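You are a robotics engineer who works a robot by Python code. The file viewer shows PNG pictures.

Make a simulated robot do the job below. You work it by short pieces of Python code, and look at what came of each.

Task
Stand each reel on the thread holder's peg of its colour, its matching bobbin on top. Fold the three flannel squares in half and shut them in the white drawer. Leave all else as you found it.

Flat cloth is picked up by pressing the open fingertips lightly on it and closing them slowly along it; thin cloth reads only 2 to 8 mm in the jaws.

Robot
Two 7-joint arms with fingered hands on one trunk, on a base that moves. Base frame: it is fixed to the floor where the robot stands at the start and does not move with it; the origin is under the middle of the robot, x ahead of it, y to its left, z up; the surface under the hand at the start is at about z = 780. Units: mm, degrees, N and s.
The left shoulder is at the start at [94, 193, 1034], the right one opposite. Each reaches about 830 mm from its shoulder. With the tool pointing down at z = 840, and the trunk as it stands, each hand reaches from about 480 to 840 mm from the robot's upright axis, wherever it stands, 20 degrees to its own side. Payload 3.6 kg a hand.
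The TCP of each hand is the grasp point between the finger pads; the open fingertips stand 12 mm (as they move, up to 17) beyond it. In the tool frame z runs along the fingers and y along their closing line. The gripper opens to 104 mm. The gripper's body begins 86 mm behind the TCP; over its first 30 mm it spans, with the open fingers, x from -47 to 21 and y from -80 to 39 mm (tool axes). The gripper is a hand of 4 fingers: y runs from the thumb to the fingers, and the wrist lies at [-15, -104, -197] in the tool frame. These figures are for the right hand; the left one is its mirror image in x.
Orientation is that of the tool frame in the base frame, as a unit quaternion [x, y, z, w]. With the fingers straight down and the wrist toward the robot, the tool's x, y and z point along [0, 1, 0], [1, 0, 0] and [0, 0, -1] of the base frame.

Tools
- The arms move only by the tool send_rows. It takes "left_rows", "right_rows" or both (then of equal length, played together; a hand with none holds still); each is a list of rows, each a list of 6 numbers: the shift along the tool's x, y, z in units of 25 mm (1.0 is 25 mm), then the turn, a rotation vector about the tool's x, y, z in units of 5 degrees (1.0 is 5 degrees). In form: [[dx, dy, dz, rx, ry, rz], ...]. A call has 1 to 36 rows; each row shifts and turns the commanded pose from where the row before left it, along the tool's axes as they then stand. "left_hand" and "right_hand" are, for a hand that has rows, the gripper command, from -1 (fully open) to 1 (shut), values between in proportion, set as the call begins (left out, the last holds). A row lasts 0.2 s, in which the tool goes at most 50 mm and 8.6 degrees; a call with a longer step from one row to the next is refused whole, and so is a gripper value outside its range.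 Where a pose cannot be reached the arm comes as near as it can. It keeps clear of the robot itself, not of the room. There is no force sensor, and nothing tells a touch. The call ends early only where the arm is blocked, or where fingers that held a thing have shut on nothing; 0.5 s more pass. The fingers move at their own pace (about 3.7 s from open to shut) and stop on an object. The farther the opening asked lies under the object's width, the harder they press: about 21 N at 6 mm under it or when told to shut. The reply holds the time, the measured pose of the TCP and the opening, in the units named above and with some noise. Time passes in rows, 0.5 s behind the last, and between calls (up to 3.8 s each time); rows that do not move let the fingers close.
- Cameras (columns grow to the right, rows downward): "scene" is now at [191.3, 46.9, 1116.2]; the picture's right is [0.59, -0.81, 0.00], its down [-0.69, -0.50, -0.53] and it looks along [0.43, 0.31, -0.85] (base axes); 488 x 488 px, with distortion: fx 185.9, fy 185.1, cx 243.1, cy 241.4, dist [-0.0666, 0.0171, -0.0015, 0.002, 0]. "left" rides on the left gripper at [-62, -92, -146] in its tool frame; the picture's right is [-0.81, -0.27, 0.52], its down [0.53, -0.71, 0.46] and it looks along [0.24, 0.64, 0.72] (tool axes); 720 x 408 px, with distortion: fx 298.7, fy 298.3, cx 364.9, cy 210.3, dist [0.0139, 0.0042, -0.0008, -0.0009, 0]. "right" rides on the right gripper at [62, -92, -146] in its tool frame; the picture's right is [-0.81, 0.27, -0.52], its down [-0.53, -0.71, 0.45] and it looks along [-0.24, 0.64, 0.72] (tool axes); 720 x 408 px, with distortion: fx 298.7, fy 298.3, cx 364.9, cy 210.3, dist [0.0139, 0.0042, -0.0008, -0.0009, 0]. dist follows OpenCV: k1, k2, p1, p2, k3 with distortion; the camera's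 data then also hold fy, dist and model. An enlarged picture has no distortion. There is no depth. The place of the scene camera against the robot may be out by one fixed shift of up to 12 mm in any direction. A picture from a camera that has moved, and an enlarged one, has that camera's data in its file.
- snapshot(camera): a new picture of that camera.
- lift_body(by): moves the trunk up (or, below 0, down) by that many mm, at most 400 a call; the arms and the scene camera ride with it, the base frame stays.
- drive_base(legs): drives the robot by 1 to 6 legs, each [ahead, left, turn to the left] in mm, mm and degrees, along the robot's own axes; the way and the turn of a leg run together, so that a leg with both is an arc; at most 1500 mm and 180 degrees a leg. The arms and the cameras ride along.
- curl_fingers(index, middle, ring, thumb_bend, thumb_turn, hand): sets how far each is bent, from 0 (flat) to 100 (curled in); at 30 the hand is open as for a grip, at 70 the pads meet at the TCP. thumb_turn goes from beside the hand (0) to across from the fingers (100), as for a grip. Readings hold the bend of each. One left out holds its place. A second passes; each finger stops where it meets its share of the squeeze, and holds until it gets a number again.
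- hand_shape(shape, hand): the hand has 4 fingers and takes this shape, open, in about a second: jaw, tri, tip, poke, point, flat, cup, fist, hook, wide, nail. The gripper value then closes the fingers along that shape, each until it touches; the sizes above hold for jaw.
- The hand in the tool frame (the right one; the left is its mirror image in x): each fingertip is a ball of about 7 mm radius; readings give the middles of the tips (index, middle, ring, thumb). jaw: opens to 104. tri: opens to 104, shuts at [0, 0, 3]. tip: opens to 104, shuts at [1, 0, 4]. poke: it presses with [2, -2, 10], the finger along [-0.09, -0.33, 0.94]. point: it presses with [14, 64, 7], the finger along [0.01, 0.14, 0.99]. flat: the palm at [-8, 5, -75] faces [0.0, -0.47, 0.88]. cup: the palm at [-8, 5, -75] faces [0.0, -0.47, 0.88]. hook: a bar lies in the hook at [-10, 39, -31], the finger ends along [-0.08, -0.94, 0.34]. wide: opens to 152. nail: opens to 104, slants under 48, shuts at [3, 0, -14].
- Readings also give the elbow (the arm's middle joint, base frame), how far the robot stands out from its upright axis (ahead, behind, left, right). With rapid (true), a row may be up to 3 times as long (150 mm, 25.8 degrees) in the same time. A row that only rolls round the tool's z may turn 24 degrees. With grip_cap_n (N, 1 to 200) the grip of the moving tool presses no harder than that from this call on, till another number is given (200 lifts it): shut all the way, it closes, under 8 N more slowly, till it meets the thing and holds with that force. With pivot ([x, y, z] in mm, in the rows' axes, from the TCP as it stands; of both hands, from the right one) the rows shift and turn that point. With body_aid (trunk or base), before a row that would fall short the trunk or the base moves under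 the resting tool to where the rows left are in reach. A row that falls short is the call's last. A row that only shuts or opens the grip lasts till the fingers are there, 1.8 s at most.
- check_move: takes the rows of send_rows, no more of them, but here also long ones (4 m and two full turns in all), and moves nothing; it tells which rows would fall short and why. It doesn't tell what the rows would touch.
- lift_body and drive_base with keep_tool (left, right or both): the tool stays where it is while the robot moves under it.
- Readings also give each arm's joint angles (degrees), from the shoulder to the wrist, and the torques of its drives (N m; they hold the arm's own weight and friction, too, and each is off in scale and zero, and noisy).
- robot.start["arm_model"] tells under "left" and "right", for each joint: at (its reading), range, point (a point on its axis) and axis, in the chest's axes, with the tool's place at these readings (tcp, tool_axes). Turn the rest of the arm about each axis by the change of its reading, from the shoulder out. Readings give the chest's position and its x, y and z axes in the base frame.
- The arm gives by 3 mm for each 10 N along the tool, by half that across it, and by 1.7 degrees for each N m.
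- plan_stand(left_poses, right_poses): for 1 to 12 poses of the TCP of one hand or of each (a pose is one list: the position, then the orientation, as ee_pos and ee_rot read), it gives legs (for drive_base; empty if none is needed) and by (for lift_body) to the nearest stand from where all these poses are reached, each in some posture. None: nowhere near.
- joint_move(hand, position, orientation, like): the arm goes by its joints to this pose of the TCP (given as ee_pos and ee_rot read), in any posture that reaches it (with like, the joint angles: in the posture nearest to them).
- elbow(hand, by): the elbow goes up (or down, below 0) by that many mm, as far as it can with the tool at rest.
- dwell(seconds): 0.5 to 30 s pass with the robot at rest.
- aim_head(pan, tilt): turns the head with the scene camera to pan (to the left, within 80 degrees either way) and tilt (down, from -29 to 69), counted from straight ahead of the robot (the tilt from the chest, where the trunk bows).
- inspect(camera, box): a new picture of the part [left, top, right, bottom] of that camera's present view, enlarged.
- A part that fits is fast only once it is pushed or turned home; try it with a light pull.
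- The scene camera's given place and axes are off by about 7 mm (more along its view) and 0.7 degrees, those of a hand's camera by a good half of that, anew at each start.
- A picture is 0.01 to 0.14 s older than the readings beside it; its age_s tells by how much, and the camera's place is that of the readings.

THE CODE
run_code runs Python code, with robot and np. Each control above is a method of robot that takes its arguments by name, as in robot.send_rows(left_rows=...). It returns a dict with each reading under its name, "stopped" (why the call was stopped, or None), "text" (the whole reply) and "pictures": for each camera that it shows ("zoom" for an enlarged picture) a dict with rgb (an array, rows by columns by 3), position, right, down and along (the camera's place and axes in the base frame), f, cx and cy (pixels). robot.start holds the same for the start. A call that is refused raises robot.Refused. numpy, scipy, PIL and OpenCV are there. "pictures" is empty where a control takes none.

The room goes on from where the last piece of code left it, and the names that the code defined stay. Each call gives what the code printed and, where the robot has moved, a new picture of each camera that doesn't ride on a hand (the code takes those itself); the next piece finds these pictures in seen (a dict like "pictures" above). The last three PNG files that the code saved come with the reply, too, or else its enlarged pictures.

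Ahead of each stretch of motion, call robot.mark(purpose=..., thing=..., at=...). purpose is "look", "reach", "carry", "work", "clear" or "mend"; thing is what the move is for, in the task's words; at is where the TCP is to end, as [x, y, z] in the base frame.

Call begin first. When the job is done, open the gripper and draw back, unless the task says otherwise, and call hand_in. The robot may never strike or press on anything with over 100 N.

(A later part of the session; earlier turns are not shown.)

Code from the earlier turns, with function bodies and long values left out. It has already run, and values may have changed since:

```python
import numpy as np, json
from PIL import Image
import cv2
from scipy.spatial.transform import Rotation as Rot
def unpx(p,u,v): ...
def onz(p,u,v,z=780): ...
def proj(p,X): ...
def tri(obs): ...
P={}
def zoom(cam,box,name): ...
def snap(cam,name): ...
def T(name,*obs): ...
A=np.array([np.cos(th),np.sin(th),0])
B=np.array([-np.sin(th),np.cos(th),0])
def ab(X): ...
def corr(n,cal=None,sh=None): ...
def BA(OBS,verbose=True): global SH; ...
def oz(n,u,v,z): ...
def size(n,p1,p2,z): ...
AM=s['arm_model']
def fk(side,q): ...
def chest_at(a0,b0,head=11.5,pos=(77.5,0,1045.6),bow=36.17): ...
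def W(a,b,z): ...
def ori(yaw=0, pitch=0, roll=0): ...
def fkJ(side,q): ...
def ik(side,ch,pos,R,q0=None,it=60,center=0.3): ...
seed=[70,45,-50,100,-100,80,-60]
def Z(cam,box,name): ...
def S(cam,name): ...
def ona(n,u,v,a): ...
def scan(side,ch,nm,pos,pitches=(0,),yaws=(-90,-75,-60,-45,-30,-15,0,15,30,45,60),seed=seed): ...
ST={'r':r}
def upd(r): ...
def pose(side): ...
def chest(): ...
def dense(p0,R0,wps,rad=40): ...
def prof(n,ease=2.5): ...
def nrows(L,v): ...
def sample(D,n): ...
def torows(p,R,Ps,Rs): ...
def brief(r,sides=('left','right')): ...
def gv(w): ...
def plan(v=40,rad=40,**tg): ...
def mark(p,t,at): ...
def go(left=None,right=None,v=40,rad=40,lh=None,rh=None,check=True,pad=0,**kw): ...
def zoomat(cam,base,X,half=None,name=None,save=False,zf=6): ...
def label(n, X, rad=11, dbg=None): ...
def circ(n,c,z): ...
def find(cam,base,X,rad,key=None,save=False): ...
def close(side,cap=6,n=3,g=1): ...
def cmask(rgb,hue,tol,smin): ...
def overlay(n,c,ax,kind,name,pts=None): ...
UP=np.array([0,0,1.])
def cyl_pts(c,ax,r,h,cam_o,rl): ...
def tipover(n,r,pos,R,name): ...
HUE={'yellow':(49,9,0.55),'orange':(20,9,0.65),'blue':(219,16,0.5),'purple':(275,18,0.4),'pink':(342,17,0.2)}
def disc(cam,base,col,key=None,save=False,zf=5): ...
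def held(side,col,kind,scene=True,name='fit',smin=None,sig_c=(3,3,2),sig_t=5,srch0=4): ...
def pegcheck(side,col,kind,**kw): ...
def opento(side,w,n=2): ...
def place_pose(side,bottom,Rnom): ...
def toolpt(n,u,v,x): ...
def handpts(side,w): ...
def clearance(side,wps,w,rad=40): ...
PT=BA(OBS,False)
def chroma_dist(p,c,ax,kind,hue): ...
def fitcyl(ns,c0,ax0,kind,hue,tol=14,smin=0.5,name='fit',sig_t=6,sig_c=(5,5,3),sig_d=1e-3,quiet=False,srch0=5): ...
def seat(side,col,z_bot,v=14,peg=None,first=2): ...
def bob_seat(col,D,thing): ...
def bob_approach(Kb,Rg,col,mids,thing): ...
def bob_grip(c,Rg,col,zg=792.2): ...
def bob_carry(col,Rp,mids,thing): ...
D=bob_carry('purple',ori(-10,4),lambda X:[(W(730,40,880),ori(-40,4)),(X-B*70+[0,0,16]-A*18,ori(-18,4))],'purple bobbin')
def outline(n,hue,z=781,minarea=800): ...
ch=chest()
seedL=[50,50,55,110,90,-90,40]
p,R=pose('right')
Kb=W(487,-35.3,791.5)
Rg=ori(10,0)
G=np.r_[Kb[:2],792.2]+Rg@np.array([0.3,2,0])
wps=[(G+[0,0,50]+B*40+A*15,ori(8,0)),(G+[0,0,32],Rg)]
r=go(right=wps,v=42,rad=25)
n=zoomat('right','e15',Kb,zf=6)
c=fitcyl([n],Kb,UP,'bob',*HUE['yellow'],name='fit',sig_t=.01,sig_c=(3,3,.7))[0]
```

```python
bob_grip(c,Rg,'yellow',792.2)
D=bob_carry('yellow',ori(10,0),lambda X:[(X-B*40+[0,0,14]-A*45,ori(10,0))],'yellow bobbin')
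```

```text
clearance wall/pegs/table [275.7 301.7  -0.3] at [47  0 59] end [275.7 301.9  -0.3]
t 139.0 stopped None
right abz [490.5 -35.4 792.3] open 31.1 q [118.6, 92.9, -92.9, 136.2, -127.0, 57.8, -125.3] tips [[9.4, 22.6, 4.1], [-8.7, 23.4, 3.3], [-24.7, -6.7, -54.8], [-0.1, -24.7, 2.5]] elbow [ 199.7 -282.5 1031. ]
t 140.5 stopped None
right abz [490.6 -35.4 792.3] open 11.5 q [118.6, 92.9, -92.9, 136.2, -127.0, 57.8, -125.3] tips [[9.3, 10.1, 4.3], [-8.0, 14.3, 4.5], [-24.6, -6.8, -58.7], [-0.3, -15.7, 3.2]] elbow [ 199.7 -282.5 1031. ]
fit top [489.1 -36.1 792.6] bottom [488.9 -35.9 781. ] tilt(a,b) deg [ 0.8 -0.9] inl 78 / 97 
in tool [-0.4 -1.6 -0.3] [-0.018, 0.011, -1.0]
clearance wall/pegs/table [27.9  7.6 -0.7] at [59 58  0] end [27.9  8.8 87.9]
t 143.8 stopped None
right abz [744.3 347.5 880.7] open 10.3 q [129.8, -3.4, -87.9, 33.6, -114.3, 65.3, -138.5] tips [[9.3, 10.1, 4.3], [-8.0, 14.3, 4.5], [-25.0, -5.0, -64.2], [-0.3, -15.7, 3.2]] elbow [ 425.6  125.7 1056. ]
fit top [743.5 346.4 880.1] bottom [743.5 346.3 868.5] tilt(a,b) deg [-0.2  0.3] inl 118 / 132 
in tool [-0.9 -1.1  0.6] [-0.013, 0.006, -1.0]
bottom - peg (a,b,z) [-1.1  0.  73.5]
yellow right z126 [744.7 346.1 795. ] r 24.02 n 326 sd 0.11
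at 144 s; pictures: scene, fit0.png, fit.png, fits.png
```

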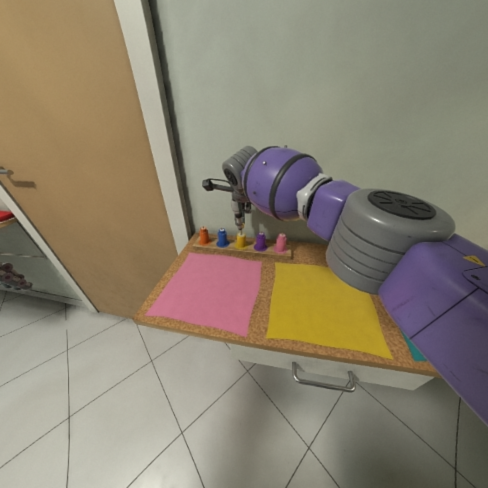

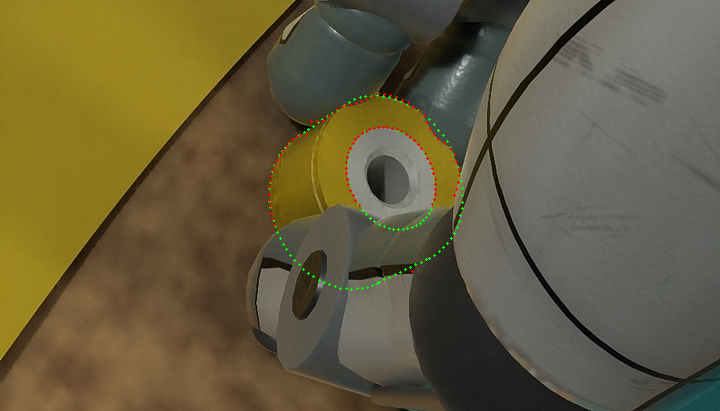

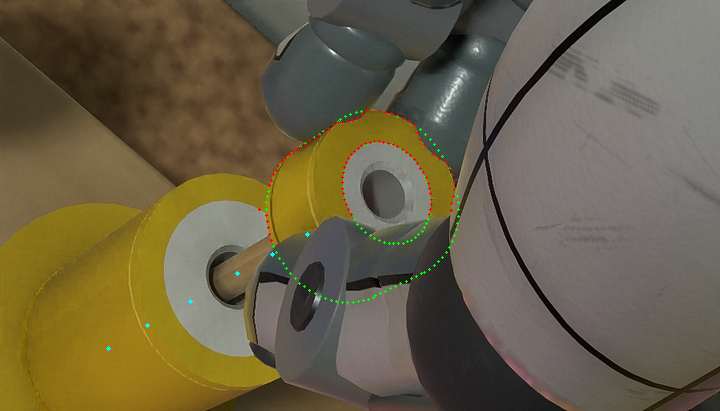

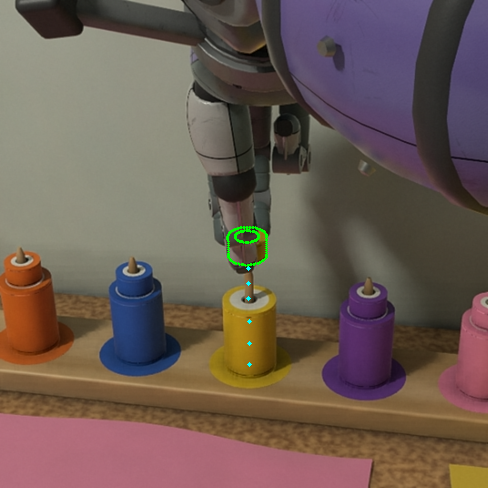

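```python
bob_seat('yellow',D,'yellow bobbin')
def ikm(sd,ch,pos,R,q0=None):
    q,e,mg,el=ik(sd,ch,pos,R,(seed if sd=='right' else seedL) if q0 is None else q0);return q,e,mg,el
for a0 in (-200,-170,-140):
    print('a0',a0)
    ch=chest_at(a0,0)
    for nm,pos,R in [('pinch',W(562,-97,790),ori(8)),('lift',W(470,-97,950),ori(8)),('dr far',W(370,-97,760),ori(8)),('dr near',W(250,-97,705),ori(8)),('dr near2',W(220,-97,705),ori(8)),('h0',W(392,-292,711),ori(0,0,-45)),('h1',W(120,-292,711),ori(0,0,-45)),('h0c',W(392,-30,711),ori(0,0,-45)),('h1c',W(120,-30,711),ori(0,0,-45)),('h1c20',W(120,-30,711),ori(25,0,-35))]:
        q,e,mg,el=ikm('right',ch,pos,R);print('  ',nm,round(e,1),round(mg),q,ab(el)-[a0,0,0])
print(ab(ori(0,0,-45)[:,2]))
```

```text
clearance wall/pegs/table [20.8  7.9 59.5] at [ 6 34 59] end [20.8  7.9 59.5]
t 145.3 stopped None
right abz [746.1 347.4 851.8] open 11.0 q [127.1, -3.0, -88.9, 34.2, -115.4, 62.5, -137.0] tips [[9.3, 10.1, 4.3], [-8.1, 13.4, 3.4], [-24.7, -4.7, -62.3], [-0.3, -15.7, 3.2]] elbow [ 427.2  123.3 1041. ]
t 146.8 stopped None
right abz [746.4 346.5 851.7] open 29.9 q [127.1, -2.6, -89.0, 34.8, -115.5, 62.6, -136.8] tips [[8.8, 23.5, 3.9], [-7.9, 24.4, 4.0], [-25.0, -7.4, -56.0], [0.5, -25.0, 4.2]] elbow [ 427.9  122.1 1041. ]
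a0 -200
   pinch 0.0 23 [ 124.    16.   -96.5   47.5 -104.9   50.2 -149. ] [ 401.2 -250.9 1018.9]
   lift 0.0 33 [ 136.9   31.1  -85.7   81.5 -107.8   74.  -135.4] [ 370.4 -329.1 1088.3]
   dr far 0.0 30 [ 118.2   42.7  -94.5  111.  -133.9   67.3 -109.6] [ 340.1 -382.7  997.2]
   dr near 0.0 11 [ 104.8   48.9  -96.6  132.8 -152.9   77.6  -95.4] [ 303.8 -408.7  948.2]
   dr near2 0.0 6 [ 103.3   49.8  -98.   138.3 -156.1   81.5  -92.4] [ 298.1 -412.3  943.3]
   h0 9.6 0 [  30.    21.4    4.5  107.9 -164.    20.2 -172. ] [  91.1 -308.9  742.8]
   h1 768.5 0 [  -0.9   91.3  -77.1  144.  -164.   115.   -45.4] [  87.5 -505.3 1014.6]
   h0c 54.1 0 [ 132.2   -2.7 -147.   105.8 -164.    93.6  -23.8] [ 405.5 -162.3 1042.1]
   h1c 212.9 0 [ 115.7  -23.  -147.   132.5 -122.6  115.    22.8] [365.5 -56.  958.7]
   h1c20 152.2 0 [ 128.   -23.  -147.   144.  -164.   115.    -1.9] [ 375.3  -56.  1018.2]
a0 -170
   pinch 0.0 33 [ 125.    22.8  -97.6   62.6 -110.8   52.2 -138.7] [ 392.4 -286.7 1024.1]
   lift 0.0 33 [ 136.7   34.8  -84.5   90.6 -108.9   76.7 -130.5] [ 361.3 -347.  1086.3]
   dr far 0.0 26 [ 116.9   45.   -93.9  118.  -136.3   70.7 -106.1] [ 331.3 -392.9  993.3]
   dr near 0.0 6 [ 103.3   49.8  -98.   138.3 -156.1   81.5  -92.4] [ 298.1 -412.3  943.3]
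   dr near2 0.0 0 [ 102.1   50.1 -100.4  143.5 -159.6   85.6  -89.1] [ 294.3 -413.6  938.4]
   h0 8.2 0 [  24.    21.2    6.6  113.1 -164.    19.9 -172. ] [  60.9 -308.7  744.6]
   h1 876.3 0 [  11.    74.2 -118.   144.  -164.   115.   -23.1] [  37.6 -488.4  946.9]
   h0c 51.3 0 [ 131.8   -3.7 -147.   110.9 -164.    99.4  -22.5] [ 404.9 -156.5 1040.2]
   h1c 276.4 0 [ 108.4  -23.  -147.   130.5 -108.9  115.    33. ] [353.8 -56.  924.8]
   h1c20 171.5 0 [ 121.2  -23.  -147.   144.  -164.   115.    -4. ] [371.5 -56.  985.2]
a0 -140
   pinch 0.0 41 [ 125.2   27.9  -97.3   74.4 -115.9   55.  -131.2] [ 382.8 -313.2 1025.2]
   lift 0.0 33 [ 136.6   38.   -83.4   98.8 -109.6   79.3 -126. ] [ 352.4 -362.  1084.7]
   dr far 0.0 19 [ 115.8   47.   -93.7  124.7 -138.5   74.1 -102.7] [ 323.4 -401.2  989.7]
   dr near 0.0 0 [ 102.1   50.1 -100.4  143.5 -159.6   85.6  -89.1] [ 294.3 -413.6  938.4]
   dr near2 38.2 0 [ 103.5   49.5 -106.3  144.  -163.2   89.5  -84.1] [ 297.  -411.8  940.1]
   h0 299.2 0 [  16.1   57.2  -13.1  132.6 -164.    46.1 -101.6] [  65.  -456.7  867.5]
   h1 931.0 0 [  16.9   10.5 -142.   144.  -152.5  115.    34.9] [ -26.7 -250.5  750.3]
   h0c 49.1 0 [ 130.9   -5.  -147.   115.5 -164.   105.4  -21.2] [ 404.1 -149.5 1035.3]
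   h1c 351.2 0 [  98.5  -23.  -147.   125.9  -93.   115.    42.8] [330.9 -56.  881.2]
   h1c20 203.3 0 [ 113.5  -23.  -147.   144.  -164.   115.    -6. ] [362.4 -56.  948. ]
[ 0.7  0.  -0.7]
at 147 s; pictures: scene, z128.png
```

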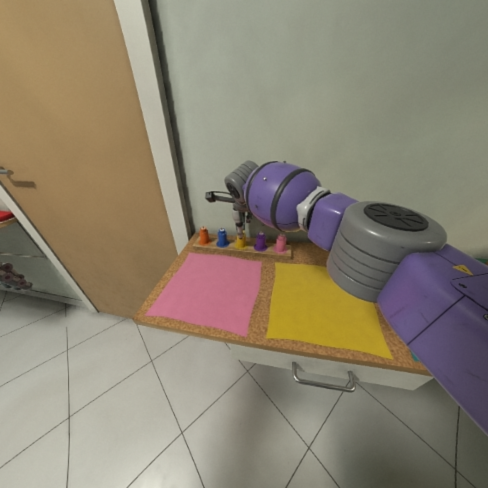

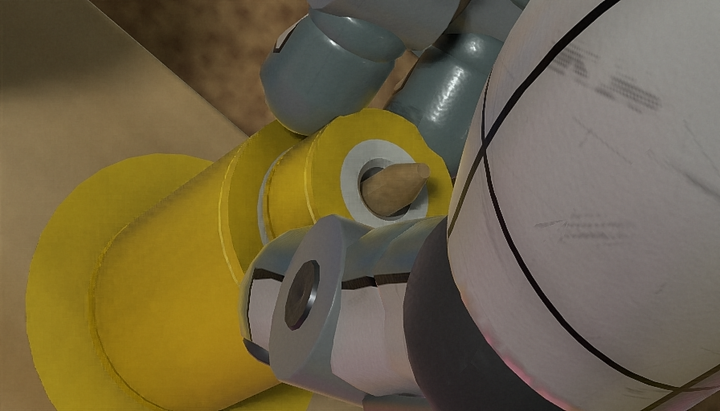

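```python
rng=np.random.default_rng(0)
def multi(sd,ch,pos,R,n=14):
    rg=np.array(AM[sd]['range']);out=[]
    for i in range(n):
        q0=rg[:,0]+(rg[:,1]-rg[:,0])*rng.uniform(.15,.85,7)
        q,e,mg,el=ik(sd,ch,pos,R,q0,it=70,center=0.15)
        if e<2 and mg>2: out.append((mg,q,el))
    return sorted(out,key=lambda t:-t[0])
ch=chest_at(0,0)
for fw,lat in [(720,-100),(600,-100),(600,-290),(470,-100),(470,-290),(340,-290)]:
    for tilt in (30,45):
        o=multi('right',ch,W(fw,lat,711),ori(0,0,-tilt))
        pos=[t for t in o if t[1][5]>0][:1];neg=[t for t in o if t[1][5]<0][:1]
        print(fw,lat,tilt,*['| %d %s el %s'%(t[0],t[1].round(),ab(t[2]).round()) for t in pos+neg])
```

```text
720 -100 30 | 53 [ 98.  30. -84.  83.  -4. -52.  87.] el [ 344. -325.  900.]
720 -100 45 | 20 [ 75.  25. -59.  82. 143.  45. -93.] el [ 290. -303.  816.] | 47 [ 75.  25. -58.  82. -37. -45.  86.] el [ 288. -301.  813.]
600 -100 30 | 32 [ 47.  14. -27. 112. -18. -57.  37.] el [ 176. -257.  738.]
600 -100 45 | 25 [ 61.  35. -60. 109. 139.  59. -96.] el [ 221. -352.  796.] | 35 [ 45.  22. -37. 109. -43. -45.  65.] el [ 162. -296.  746.]
600 -290 30 | 6 [  48.  -10.   31.  110. -157.   59.  141.] el [ 184. -151.  737.] | 34 [ 53.  60. -38. 110.  -3. -39.  69.] el [ 166. -453.  875.]
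600 -290 45 | 29 [ 64.  65. -64. 107. 134.  43. -66.] el [ 178. -463.  901.] | 37 [ 88.  67. -94. 107. -46. -51. 124.] el [ 211. -467.  939.]
470 -100 30 | 9 [ 36.  32. -42. 134. -31. -69.  56.] el [ 113. -340.  758.]
470 -100 45 | 15 [  25.   29.  -40.  128.  123.   52. -110.] el [  61. -327.  753.] | 15 [ 21.  25. -35. 128. -57. -47.  66.] el [  42. -307.  747.]
470 -290 30 | 12 [ 29.  80. -37. 132. 151.  48. -79.] el [ 108. -497.  961.] | 12 [ 62.  83. -73. 132. -31. -52. 108.] el [ 129. -499.  981.]
470 -290 45 | 17 [ 13.  69. -25. 126. 120.  48. -66.] el [  69. -480.  911.] | 17 [  4.  56.  -9. 126. -57. -35. 103.] el [  22. -448.  867.]
340 -290 30
340 -290 45 | 8 [-20.   6.  23. 135. -72.  11.  93.] el [-148. -239.  840.] | 8 [ 28.  86. -74. 135. -79. -79. 130.] el [  95. -502.  986.]
at 147 s; pictures: none, as the robot has not moved
```

```python
p,R=pose('right')
mark('clear','yellow bobbin',W(560,130,900))
r=go(right=[(p+[0,0,45],R),(W(560,130,900),ori(12,0))],v=42,rad=25)
S('scene','s7');zoomat('scene','s7',W(744,346,825),zf=4.4,save=True,name='holder')
mark('look','free floor behind the robot',W(560,130,900))
r=upd(robot.aim_head(pan=80,tilt=30));S('scene','s8')
r=upd(robot.aim_head(pan=-80,tilt=30));S('scene','s9')
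```

```text
t 149.3 stopped None
right abz [559.4 131.4 900. ] open 29.7 q [133.6, 55.5, -86.6, 122.1, -115.3, 80.4, -113.2] tips [[8.8, 23.5, 3.9], [-7.9, 24.4, 4.0], [-25.0, -6.6, -54.7], [-0.3, -24.0, 4.4]] elbow [ 369.1 -177.1 1063. ]
at 154 s; pictures: scene, holder.png, s8.png, s9.png
```

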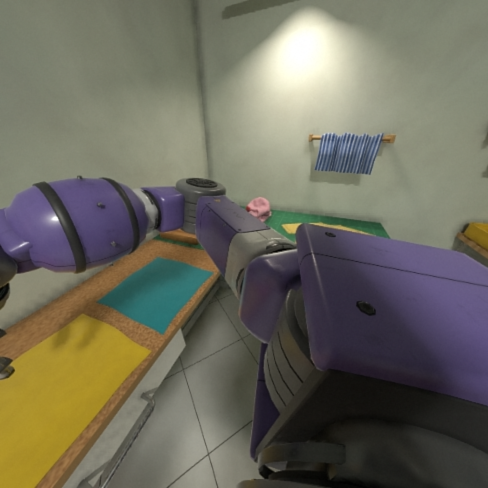

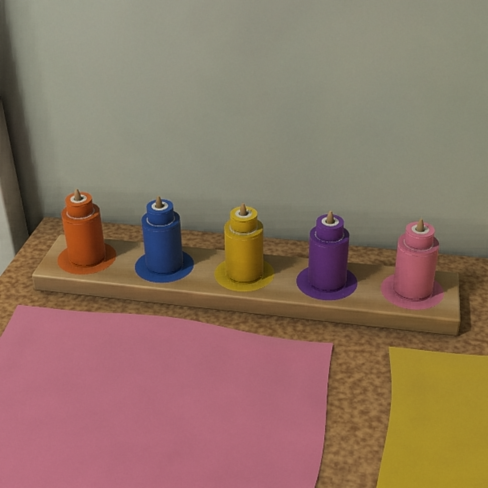

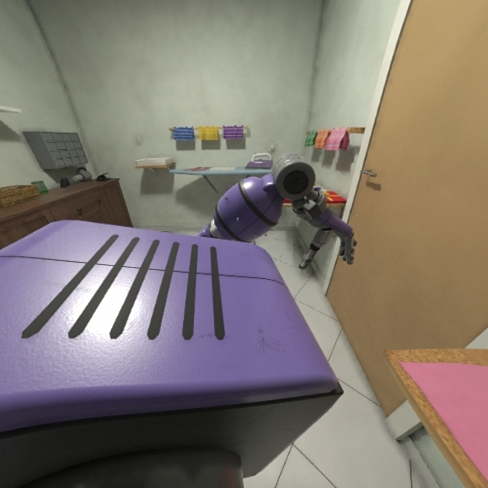

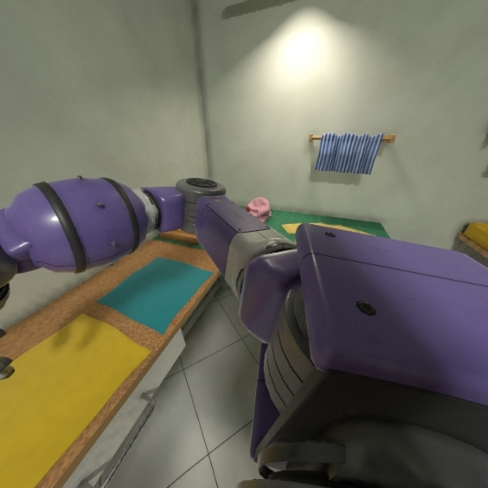

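```python
for z in (750,850,900): print(z,ab(oz('s8',118,179,z)),ab(oz('s8',2,213,z)))
print('far wall',ab(oz('s8',170,229,0)),ab(oz('s8',132,221,0)),ab(oz('s8',290,228,0)))
print('green end',ab(oz('s9',381,223,780)),'other',ab(oz('s9',458,236,780)),ab(oz('s9',487,250,780)))
print('s1 green edge',ab(oz('s1',294,240,780)),ab(oz('s1',400,320,780)),ab(oz('s1',480,385,780)), 'floor',ab(oz('s3',400,350,0)),ab(oz('s3',470,430,0)),ab(oz('s3',362,315,0)))
print('wheels',oz('s0',222,358,100),oz('s0',277,408,100),oz('s1',283,430,100),oz('s1',205,475,100))
```

```text
750 [-1495.5  2734.2   750. ] [-1632.1  1520.    750. ]
850 [-1117.4  2175.    850. ] [-1222.1  1243.7   850. ]
900 [-928.3 1895.4  900. ] [-1017.2  1105.6   900. ]
far wall [-973.  2789.8    0. ] [-1736.1  3111.6     0. ] [ 798.8 2792.9    0. ]
green end [-212.9 -967.2  780. ] other [-526.7 -917.9  780. ] [-560.4 -797.5  780. ]
s1 green edge [ 424.7 -418.2  780. ] [ 132.4 -416.   780. ] [   8.9 -404.7  780. ] floor [  334.4 -1028.4     0. ] [    2.5 -1018.6     0. ] [ 586.3 -978.6    0. ]
wheels [120.7 138.3 100. ] [ 110.1 -172.9  100. ] [ 119.8 -157.6  100. ] [141.3 165.5 100. ]
at 154 s; pictures: none, as the robot has not moved
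```

```python
def goto(a0,b0,hd,**kw):
    x,y,h=ST['r']['robot x, y, heading'];T_=W(a0,b0,0);d=np.array([T_[0]-x,T_[1]-y]);t=np.radians(hd-h);m=np.radians(h)+t/2
    k=1/np.sinc(t/2/np.pi);leg=[float(k*(d[0]*np.cos(m)+d[1]*np.sin(m))),float(k*(-d[0]*np.sin(m)+d[1]*np.cos(m))),float(hd-h)]
    r=upd(robot.drive_base(legs=[leg],**kw));x,y,h=r['robot x, y, heading'];print('leg',np.round(leg,1),'now',ab(np.array([x,y,0]))[:2],h,r['stopped']);return r
HB=W(392,108.5,711.5)
mark('reach','white drawer handle',HB)
r=upd(robot.aim_head(pan=5,tilt=40))
r=goto(-325,0,11.5);brief(r)
ch=chest()
Rh=ori(0,0,-42)
for back in (130,0):
    o=multi('left',ch,HB-Rh[:,2]*back,Rh,20)
    for t in [t for t in o if t[1][5]>0][:4]: print(back,round(t[0]),t[1],ab(t[2]))
```

```text
leg [-348.3 -166.   -10.2] now [-325.6    2.8] 12.0 None
t 158.8 stopped None
left abz [ 68.5 429.7 921.5] open 103.7 q [21.4, 65.4, 52.1, 125.3, 76.6, -96.7, 14.9] tips [[-6.5, 57.5, 3.3], [10.8, 57.9, 4.2], [27.6, 59.8, -0.4], [0.3, -59.0, 2.3]] elbow [-246.5  489.   925. ]
right abz [ 209.9 -156.3  900.5] open 29.7 q [133.7, 55.4, -86.6, 122.0, -115.1, 80.5, -113.4] tips [[8.8, 23.5, 3.9], [-7.9, 24.4, 4.0], [-25.0, -6.6, -54.7], [-0.3, -24.0, 4.4]] elbow [ -29.9 -427.6 1063. ]
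130 3 [  72.    35.2  -53.7  115.6  160.9   65.1 -112.4] [-64.4 358.2 828. ]
0 13 [ 81.5  28.1 -68.   82.4 150.7  48.  -90.5] [-22.8 320.9 840.9]
at 159 s; pictures: scene
```

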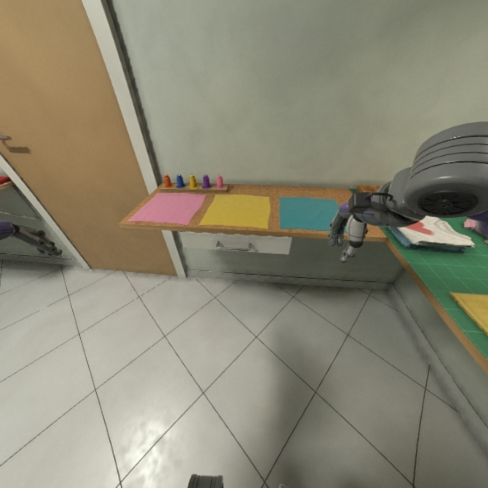

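```python
for back in (130,0):
    o=multi('left',ch,HB-Rh[:,2]*back,Rh,20)
    for t in [t for t in o if t[1][5]<0][:3]: print(back,round(t[0]),t[1],ab(t[2]))
def simpath(sd,wps,rad=40,n=12,center=0.3):
    Ps,Rs=sample(dense(*pose(sd),wps,rad),n*3);q=np.array(ST['r'][sd+'_joint angles']);ch=chest()
    for i,(p,R) in enumerate(zip(Ps,Rs)):
        q,e,mg,el=ik(sd,ch,p,R,q,it=12,center=center)
        if i%3==2: print(ab(p).round(),round(e,1),round(mg),q.round(),ab(el).round())
pre=HB-Rh[:,2]*60
wps=[(W(260,190,830),ori(0,0,-30)),(pre,Rh)]
simpath('left',wps)
for w in (wps,wps+[(HB,Rh)],wps+[(HB,Rh),(HB-A*255,Rh)]):
    print(robot.check_move(**plan(v=45,left=w))['text'])
```

```text
130 28 [ 80.2  39.1 -64.1 115.6 -18.  -67.8  76.1] [-47.  374.3 858.5]
130 28 [ 78.2  38.4 -61.6 115.6 -18.3 -67.2  74.2] [-50.9 371.1 851.3]
130 28 [ 67.   31.7 -47.1 115.6 -19.7 -63.2  61.5] [-76.8 343.3 808. ]
0 52 [ 83.   28.6 -70.5  82.4 -28.8 -48.8  91.3] [-19.2 323.1 846.3]
0 45 [ 70.5  22.  -49.1  82.4 -31.9 -41.6  74.1] [-51.4 293.9 800.5]
0 45 [ 70.2  21.7 -48.5  82.4 -31.9 -41.4  73.6] [-52.2 292.8 799.4]
[ 85. 409. 914.] 0.0 16 [  6.  70.  58. 128.  77. -84.  21.] [-265.  498.  956.]
[109. 379. 902.] 0.0 12 [  1.  74.  55. 132.  71. -75.  29.] [-260.  502.  973.]
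[134. 348. 890.] 0.0 9 [ -1.  79.  49. 135.  63. -67.  39.] [-245.  506.  992.]
[158. 317. 879.] 0.0 8 [ -1.  86.  41. 136.  52. -59.  53.] [-220.  509. 1022.]
[183. 287. 867.] 0.0 8 [ -4.  98.  34. 136.  38. -53.  73.] [-181.  503. 1065.]
[207. 256. 855.] 0.0 9 [-13. 109.  35. 135.  24. -53.  92.] [-132.  486. 1096.]
[232. 226. 844.] 0.0 12 [-23. 118.  41. 132.  14. -58. 103.] [ -85.  464. 1100.]
[256. 196. 830.] 0.0 16 [-33. 125.  47. 128.   7. -63. 110.] [ -45.  440. 1088.]
[282. 171. 812.] 0.0 15 [-41. 132.  51. 122.   1. -66. 114.] [ -13.  415. 1067.]
[308. 147. 791.] 0.0 9 [-49. 138.  54. 115.  -4. -68. 117.] [  12.  389. 1042.]
[334. 124. 770.] 0.0 3 [-55. 144.  57. 106.  -9. -69. 120.] [  31.  361. 1014.]
[352. 108. 756.] 10.1 0 [-60. 147.  60.  99. -12. -69. 120.] [ 36. 347. 991.]
every row is in reach
left fingertips at the last pose, as now bent (base frame): [[369.0, 180.0, 792.0], [367.0, 197.0, 792.0], [362.0, 213.0, 796.0], [282.0, 168.0, 715.0]]
every row is in reach
left fingertips at the last pose, as now bent (base frame): [[408.0, 188.0, 748.0], [406.0, 205.0, 748.0], [401.0, 221.0, 751.0], [321.0, 176.0, 670.0]]
every row is in reach
left fingertips at the last pose, as now bent (base frame): [[159.0, 137.0, 748.0], [157.0, 154.0, 748.0], [151.0, 170.0, 752.0], [71.0, 125.0, 670.0]]
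at 159 s; pictures: scene
```

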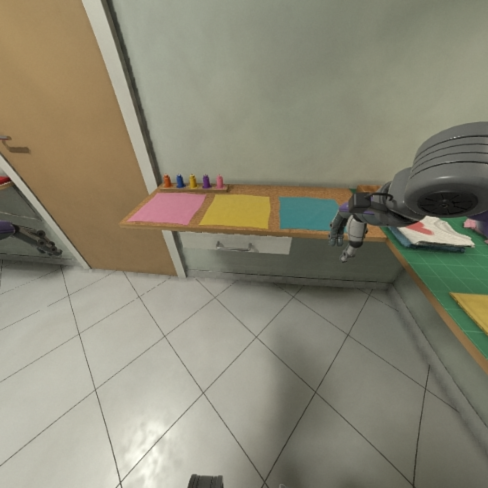

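```python
pre=HB-Rh[:,2]*70
q1=ik('left',ch,pre,Rh,[80,33,-66,100,-24,-58,84])[0];print(q1)
q0=np.array(ST['r']['left_joint angles'])
for t in np.linspace(0,1,11):
    p,R,pts=fk('left',q0+(q1-q0)*t);print(round(t,1),ab(ch[0]+ch[1]@p),'elbow',ab(ch[0]+ch[1]@pts[3]),'wrist',ab(ch[0]+ch[1]@pts[5]))
```

```text
[ 71.9  30.9 -54.2 101.7 -23.8 -55.3  71.7]
0.0 [ 68.5 429.3 921.3] elbow [-247.3  489.2  925.3] wrist [ -36.3  443.9 1118.4]
0.1 [100.3 437.7 887.2] elbow [-237.1  480.4  903.8] wrist [ -10.9  445.8 1081.1]
0.2 [132.1 438.7 852.2] elbow [-223.9  469.9  883.5] wrist [  15.6  438.8 1043.2]
0.3 [164.4 431.2 818.9] elbow [-208.   457.7  865. ] wrist [  42.3  422.2 1006.1]
0.4 [197.2 414.2 789.5] elbow [-189.8  443.9  848.9] wrist [ 68.2 396.3 971.4]
0.5 [230.3 387.4 766.3] elbow [-169.7  428.6  835.6] wrist [ 91.9 361.9 940.1]
0.6 [262.9 350.5 750.7] elbow [-148.1  412.1  825.4] wrist [112.1 320.2 913. ]
0.7 [293.4 303.6 743.5] elbow [-125.7  394.4  818.4] wrist [127.2 273.1 890.2]
0.8 [319.3 246.8 744.4] elbow [-102.9  375.9  815. ] wrist [136.5 223.  871. ]
0.9 [337.7 181.2 752. ] elbow [-80.3 356.9 814.9] wrist [139.2 172.3 854.8]
1.0 [345.2 108.5 763.5] elbow [-58.3 337.5 818.2] wrist [135.5 123.5 840.1]
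at 159 s; pictures: none, as the robot has not moved
```

```python
r=upd(robot.hand_shape(shape='tri',hand='left'))
p,R,_=fk('left',q0+(q1-q0)*0.2)
r=go(left=[(ch[0]+ch[1]@p,ch[1]@R)],lh=gv(28),v=45)
r=upd(robot.joint_move(hand='left',position=[float(x) for x in pre],orientation=[float(x) for x in Rot.from_matrix(Rh).as_quat()],like=[80,33,-66,100,-24,-58,84]));brief(r)
S('left','l5');S('scene','s10');zoomat('scene','s10',HB,save=True,zf=5)
```

```text
t 161.0 stopped None
left abz [132.1 438.9 852. ] open 32.9 q [21.6, 66.0, 33.8, 120.5, 60.6, -80.6, 31.4] tips [[-9.4, 21.9, 4.1], [9.5, 23.0, 3.8], [25.1, -7.4, -54.8], [-0.2, -25.6, 3.6]] elbow [-241.6  488.   921. ]
t 164.2 stopped None
left abz [345.1 108.1 763.9] open 27.7 q [79.7, 34.7, -65.1, 101.7, -22.3, -58.5, 80.5] tips [[-8.9, 21.5, 3.4], [8.4, 20.8, 4.2], [25.1, -7.4, -54.8], [-0.8, -22.0, 3.1]] elbow [-39.4 352.9 847. ]
right abz [ 209.7 -156.4  900.4] open 29.7 q [133.6, 55.4, -86.6, 122.0, -115.2, 80.5, -113.4] tips [[8.8, 23.5, 3.9], [-7.9, 24.4, 4.0], [-25.0, -6.6, -54.7], [-0.3, -24.0, 4.4]] elbow [ -29.9 -427.6 1064. ]
at 164 s; pictures: scene, l5.png, s10.png, z129.png
```

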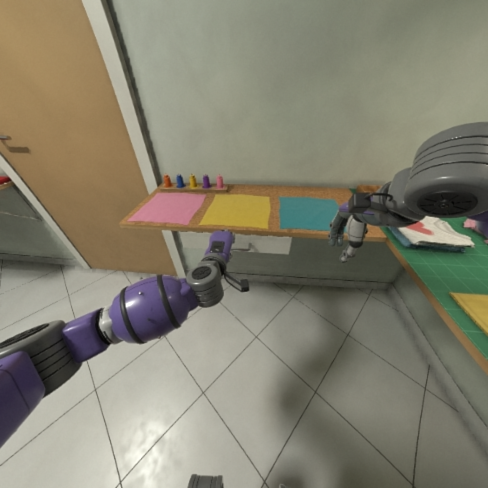

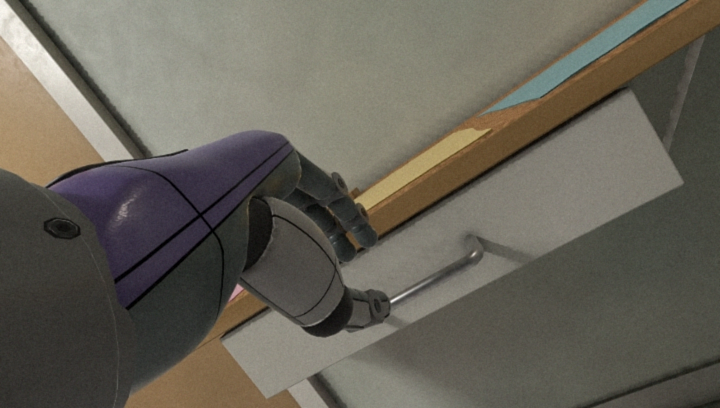

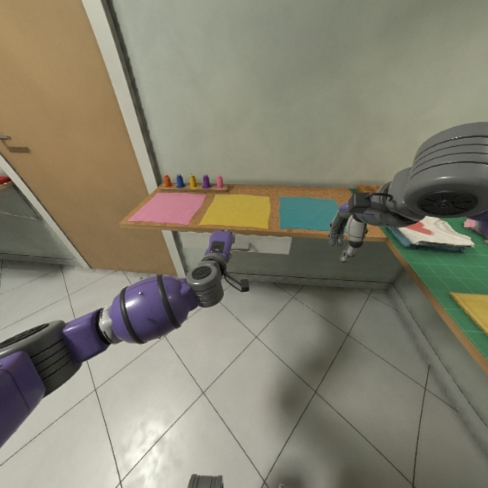

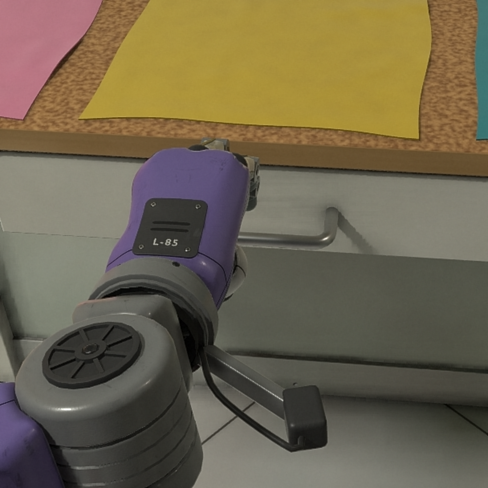

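```python
Z('left',[380,210,510,320],'g0')
def linefit(obs):
    # line parallel to B: solve (a,z)
    M=[];y=[]
    for n,u,v in obs:
        o,d=unpx(corr(n),u,v);o=ab(o);d=ab(d);nn=np.array([-d[2],d[0]]);nn/=np.linalg.norm(nn);M.append(nn);y.append(nn@o[[0,2]])
    x=np.linalg.lstsq(np.array(M),np.array(y),rcond=None)[0];return x,np.array(M)@x-y
print(linefit([('l5',430,280),('l5',400,296),('z129',280,239),('d1',157,226),('b1',190,296),('d3',650,160),('e15',40,317)]))
for nm,u,v in [('TR',628,87),('BR',683,183),('TL',221,341),('BL',267,399)]: print(nm,ab(ona('l5',u,v,428)))
print('table edge top/bottom',ab(ona('l5',560,92,422)),ab(ona('l5',572,113,422)))
```

```text
(array([391.5, 715.5]), array([ 0.1, -0.2, -0.7,  0.3,  1.2, -0.3, -0.6]))
TR [ 428.  -100.6  754.2]
BR [ 428.  -101.4  672. ]
TL [428.  312.9 750.7]
BL [428.  313.4 670.6]
table edge top/bottom [422.  -61.4 778.2] [422.  -61.4 760.7]
at 164 s; pictures: g0.png
```

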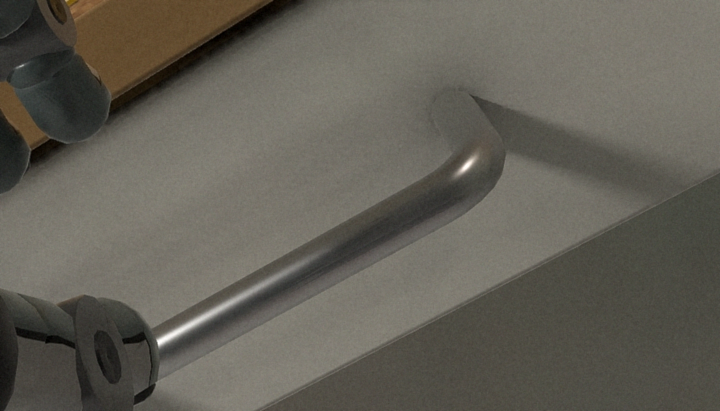

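```python
HB=W(391.5,107,714.7);G=HB+Rh[:,2]*2.5+Rh[:,1]*1.0
r=go(left=[(G-Rh[:,2]*35,Rh),(G,Rh)],v=22)
r=close('left',18,1)
S('left','l6')
print(r['left_joint torques'])
assert r['left_opening']<14
mark('work','white drawer',G-A*250)
p,R=pose('left')
r=go(left=[(p-A*200,R)],v=24)
print(r['left_joint torques'])
S('left','l7');S('scene','s11');zoomat('scene','s11',W(330,107,700),save=True,zf=2.6)
```

```text
t 165.9 stopped None
left abz [394.3 107.4 713. ] open 27.7 q [80.3, 27.2, -65.7, 81.9, -30.1, -47.2, 88.1] tips [[-8.9, 21.5, 3.4], [8.4, 20.8, 4.2], [25.1, -7.4, -54.8], [-0.8, -22.0, 3.1]] elbow [-25.4 316.4 836. ]
t 167.6 stopped None
left abz [394.7 107.7 710.1] open 3.8 q [80.2, 27.1, -65.8, 81.6, -30.2, -47.0, 88.3] tips [[-7.6, 7.1, 4.1], [8.6, 7.6, 4.1], [25.5, -7.4, -60.0], [-0.4, -7.0, 0.9]] elbow [-25.4 316.4 836. ]
[23.92, 0.58, 7.98, 7.14, -1.27, 0.08, 0.19]
t 170.3 stopped None
left abz [195.1 108.9 710.3] open 3.1 q [59.3, 42.6, -69.1, 122.6, -42.6, -70.7, 86.7] tips [[-9.1, 7.3, 3.1], [8.6, 7.3, 3.3], [25.1, -5.5, -65.0], [-0.7, -7.3, 2.1]] elbow [-129.1  388.5  812. ]
[14.5, 0.78, 6.15, 11.76, -1.96, 0.98, 0.42]
at 170 s; pictures: scene, l7.png, s11.png, z130.png
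```

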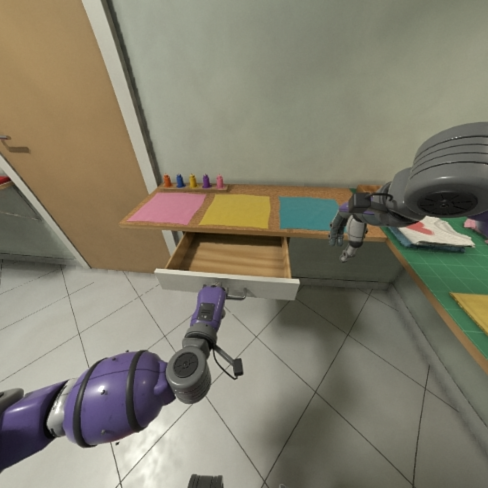

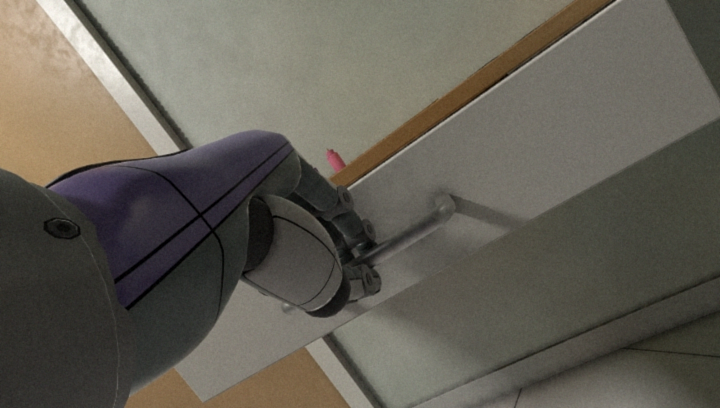

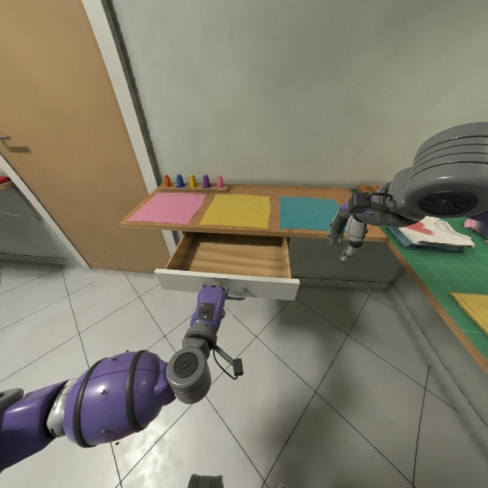

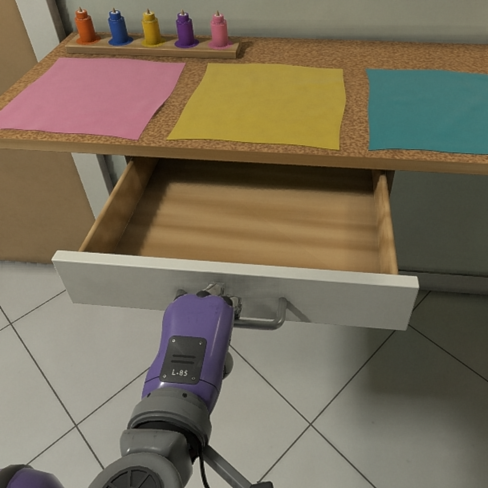

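```python
n=zoomat('scene','s11',W(450,-40,700),zf=6,name='g1');im=P[n]['rgb'].astype(float);Image.fromarray(np.clip(255*(im/255)**0.6,0,255).astype(np.uint8)).save('g1.png')
n=zoomat('scene','s11',W(420,250,700),zf=6,name='g2');im=P[n]['rgb'].astype(float);Image.fromarray(np.clip(255*(im/255)**0.6,0,255).astype(np.uint8)).save('g2.png')
for nm,u,v,z in [('front top L',52,260,754),('front top R',418,287,754),('front top back L',57,251,754),('front top back R',416,276,754),('sideR in',390,272,745),('sideR out',398,273,745),('sideR in far',379,175,745),('sideL in',86,251,745),('sideL out',79,251,745),('floorR',378,270,682),('floorR far',372,195,682),('floorL',112,253,682),('floorL far',150,180,682)]:
    print(nm,ab(oz('z130',u,v,z)))
```

```text
front top L [228.7 314.8 754. ]
front top R [226.9 -97.2 754. ]
front top back L [242.3 315.4 754. ]
front top back R [241.8 -97.1 754. ]
sideR in [252.4 -71.2 745. ]
sideR out [251.8 -80.  745. ]
sideR in far [428.3 -71.7 745. ]
sideL in [252.9 287.2 745. ]
sideL out [252.1 295.6 745. ]
floorR [307.2 -69.8 682. ]
floorR far [456.7 -71.3 682. ]
floorL [305.3 290.4 682. ]
floorL far [463.3 286.4 682. ]
at 170 s; pictures: g1.png, g2.png
```

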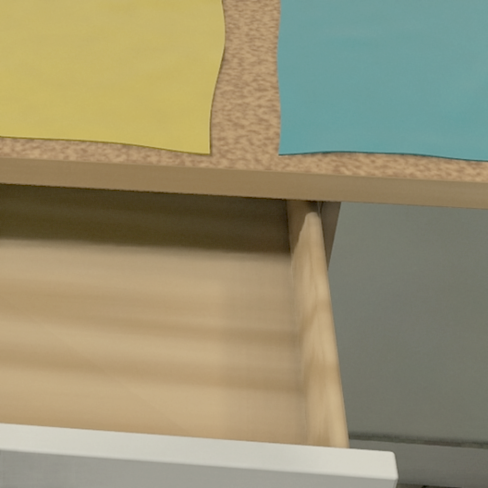

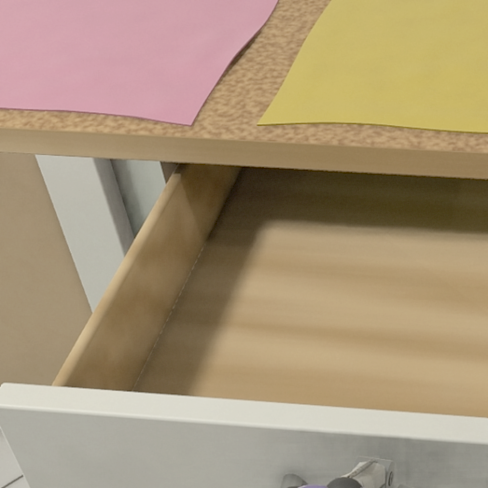

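```python
p,R=pose('left')
r=go(left=[(p-A*35,R)],v=8)
print(r['left_joint torques'])
S('scene','s12');n=zoomat('scene','s12',W(330,107,700),save=True,zf=2.6)
for col in ('pink','yellow','teal'):
    pass
```

```text
t 172.0 stopped None
left abz [160.  109.  710.4] open 3.1 q [56.1, 44.5, -71.5, 127.5, -46.8, -74.4, 87.1] tips [[-9.1, 7.3, 3.1], [8.6, 7.3, 3.3], [25.1, -5.5, -65.0], [-0.7, -7.3, 2.1]] elbow [-145.   395.9  811. ]
[12.91, 0.74, 6.08, 11.93, -2.03, 1.12, 0.31]
at 172 s; pictures: scene, s12.png, z131.png
```

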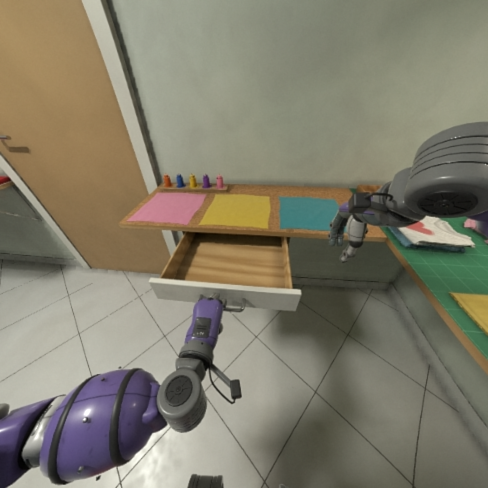

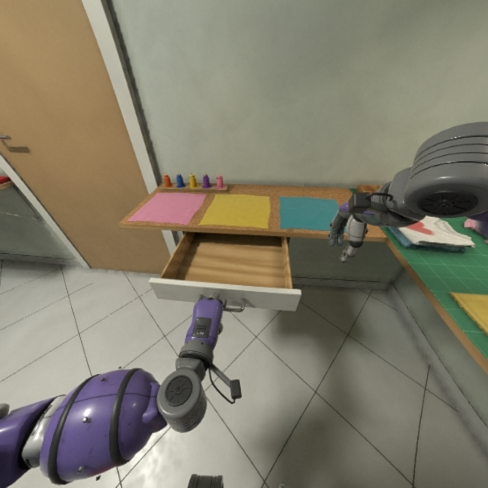

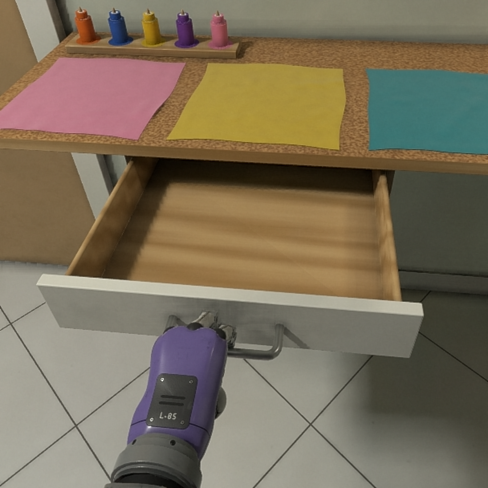

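```python
import matplotlib
def cloth_outline(n,col,z=781.5,box=None):
    p=corr(n);m=cmask(p['rgb'],*HUE[col]).astype(np.uint8);m=cv2.morphologyEx(m,cv2.MORPH_OPEN,np.ones((3,3),np.uint8))
    cs,_=cv2.findContours(m,cv2.RETR_EXTERNAL,cv2.CHAIN_APPROX_NONE);c=max(cs,key=cv2.contourArea)[:,0,:].astype(float)
    return np.array([ab(onz(p,u,v,z)) for u,v in c])
def mids(Q,inset=30):
    am=(Q[:,0].min()+Q[:,0].max())/2;s_=Q[abs(Q[:,0]-am)<5,1];bl,br=s_.max(),s_.min();o=[]
    for b_ in (bl-inset,br+inset):
        t=Q[abs(Q[:,1]-b_)<8,0];o.append((np.median(t[t<am]).round(1),np.median(t[t>am]).round(1),b_.round(1)))
    return bl.round(1),br.round(1),[(tuple(map(float,x)),round(float(x[0]+x[1])/2,1)) for x in o]
for n,cols in (('s4',('pink','yellow')),('s6',('pink','yellow')),('s7',('pink',)),('s3',('yellow','teal'))):
    for col in cols: print(n,col,mids(cloth_outline(n,col)))
for col,X in (('pink',W(562,400,781)),('yellow',W(562,108,781)),('teal',W(562,-180,781))):
    n=zoomat('scene','s12',X,zf=5);print(n,col,mids(cloth_outline(n,col)))
```

```text
Traceback (most recent call last):
  File "code63", line 2, in <module>
    import matplotlib
ModuleNotFoundError: No module named 'matplotlib'
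at 172 s; pictures: none, as the robot has not moved
```

```python
def cloth_outline(n,col,z=781.5,box=None):
    p=corr(n);m=cmask(p['rgb'],*HUE[col]).astype(np.uint8);m=cv2.morphologyEx(m,cv2.MORPH_OPEN,np.ones((3,3),np.uint8))
    cs,_=cv2.findContours(m,cv2.RETR_EXTERNAL,cv2.CHAIN_APPROX_NONE);c=max(cs,key=cv2.contourArea)[:,0,:].astype(float)
    return np.array([ab(onz(p,u,v,z)) for u,v in c])
def mids(Q,inset=30):
    am=(Q[:,0].min()+Q[:,0].max())/2;s_=Q[abs(Q[:,0]-am)<5,1];bl,br=s_.max(),s_.min();o=[]
    for b_ in (bl-inset,br+inset):
        t=Q[abs(Q[:,1]-b_)<8,0];o.append((np.median(t[t<am]).round(1),np.median(t[t>am]).round(1),b_.round(1)))
    return float(bl.round(1)),float(br.round(1)),[(tuple(map(float,x)),round(float(x[0]+x[1])/2,1)) for x in o]
for n,cols in (('s4',('pink','yellow')),('s6',('pink','yellow')),('s7',('pink',)),('s3',('yellow','teal'))):
    for col in cols: print(n,col,mids(cloth_outline(n,col)))
HUE['yellow']=(50,10,0.45);HUE['teal']=(183,14,0.3)
for col,X in (('pink',W(562,400,781)),('yellow',W(562,108,781)),('teal',W(562,-180,781))):
    n=zoomat('scene','s12',X,zf=5);print(n,col,mids(cloth_outline(n,col)))
```

```text
s4 pink (518.1, 270.2, [((449.9, 689.4, 488.1), 569.6), ((440.8, 682.6, 300.2), 561.7)])
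s4 yellow (232.0, -22.9, [((444.8, 692.7, 202.0), 568.8), ((436.6, 685.5, 7.1), 561.0)])
s6 pink (518.3, 270.3, [((449.9, 689.6, 488.3), 569.8), ((440.7, 682.8, 300.3), 561.8)])
s6 yellow (232.1, -23.1, [((444.7, 692.1, 202.1), 568.4), ((436.8, 685.7, 6.9), 561.2)])
s7 pink (516.8, 270.8, [((451.0, 686.7, 486.8), 568.9), ((442.5, 679.6, 300.8), 561.0)])
s3 yellow (230.1, -23.7, [((445.7, 691.9, 200.1), 568.8), ((436.9, 684.6, 6.3), 560.8)])
s3 teal (-62.2, -305.6, [((448.4, 680.9, -92.2), 564.6), ((442.5, 673.1, -275.6), 557.8)])
z132 pink (518.0, 267.0, [((447.4, 687.7, 488.0), 567.5), ((438.2, 682.0, 297.0), 560.1)])
z133 yellow (230.6, -23.0, [((442.7, 690.8, 200.6), 566.8), ((435.6, 685.0, 7.0), 560.3)])
z134 teal (-60.9, -285.6, [((444.4, 685.1, -90.9), 564.8), ((515.6, 681.6, -255.6), 598.6)])
at 172 s; pictures: 374_zoom.png, 375_zoom.png, 376_zoom.png
```

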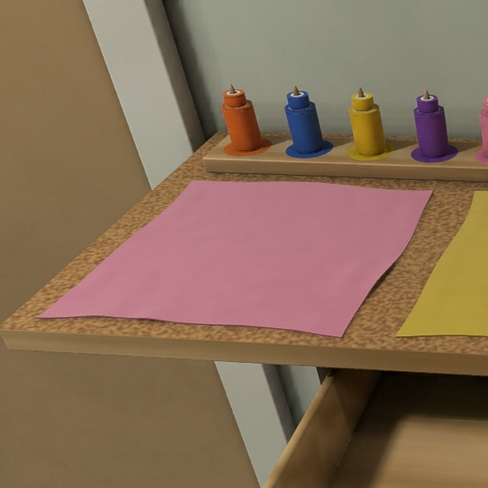

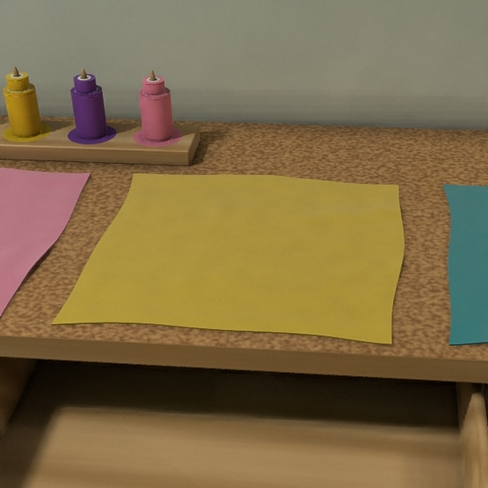

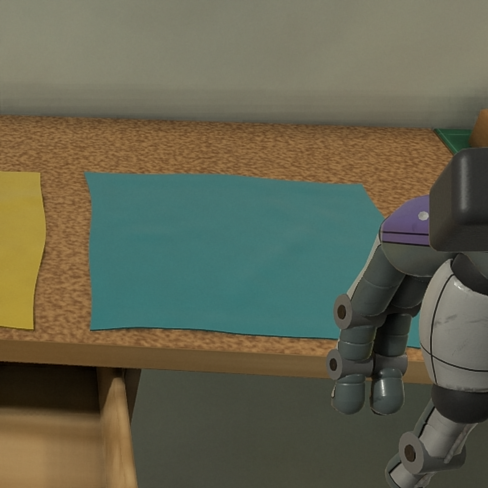

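```python
CL={'yellow':(W(568,201,0),W(561,8,0)),'pink':(W(569,488,0),W(561.3,300,0)),'teal':(W(564.6,-92,0),W(558.5,-276,0))}
def pinchR(col):
    L,Rr=CL[col];d=L-Rr;y0=-np.degrees(np.arctan2(d@A,d@B));return ori(y0-5,0,-1),ori(y0+5,0,-1)
p,R=pose('left')
mark('clear','white drawer',p-R[:,2]*50)
r=opento('left',26,1)
p,R=pose('left');RL,RR=pinchR('yellow');L,Rr=CL['yellow']
off=W(-180+325.6,105-2.8,0)
ch2=chest_at(-180,105)
for sd,X,R_ in (('left',L,RL),('right',Rr,RR)): print(sd,ik(sd,ch2,X+[0,0,790],R_,ST['r'][sd+'_joint angles'])[:3])
wl=[(p-R[:,2]*45,R),(p-R[:,2]*60+[0,0,85],ori(-3,0,-25)),(L-off+[0,0,850],RL)]
wr=[(Rr-off+[0,0,850],RR)]
clearance('left',wl,26)
c=robot.check_move(**plan(left=wl,right=wr));print(c['text'])
```

```text
t 173.5 stopped None
left abz [159.2 107.1 712.9] open 25.2 q [56.2, 44.4, -71.5, 127.9, -46.6, -74.6, 86.6] tips [[-9.1, 20.1, 3.6], [9.2, 19.5, 4.0], [24.8, -6.9, -56.2], [-0.3, -21.1, 2.7]] elbow [-144.2  394.7  811. ]
left (array([108.9,  17.4, -62.7,  56.9,  46.3, -64.5,  29.3]), np.float64(1.953669522672999e-13), np.float64(40.373535215994515))
right (array([ 125.2,   20.8,  -98.5,   60.6, -113.7,   53. , -132.4]), np.float64(2.0495186137532011e-13), np.float64(39.61194677699626))
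clearance wall/pegs/table [351.4 293.8 -92.3] at [59 59  0] end [351.4 293.8  56.3]
left hand would fall short: row 3, 4, 5 (row 3: joint 4 at its end (1 is at the shoulder); short by 3.0 mm and 0.0 degrees; another posture of the arm reaches the last pose; with body_aid the robot looks for a place from which the rows are in reach)
left fingertips at the last pose, as now bent (base frame): [[415.0, 174.0, 845.0], [414.0, 192.0, 845.0], [385.0, 205.0, 905.0], [374.0, 179.0, 846.0]]
right fingertips at the last pose, as now bent (base frame): [[445.0, 6.0, 846.0], [450.0, -10.0, 846.0], [424.0, -35.0, 905.0], [402.0, -15.0, 846.0]]
at 173 s; pictures: scene
```

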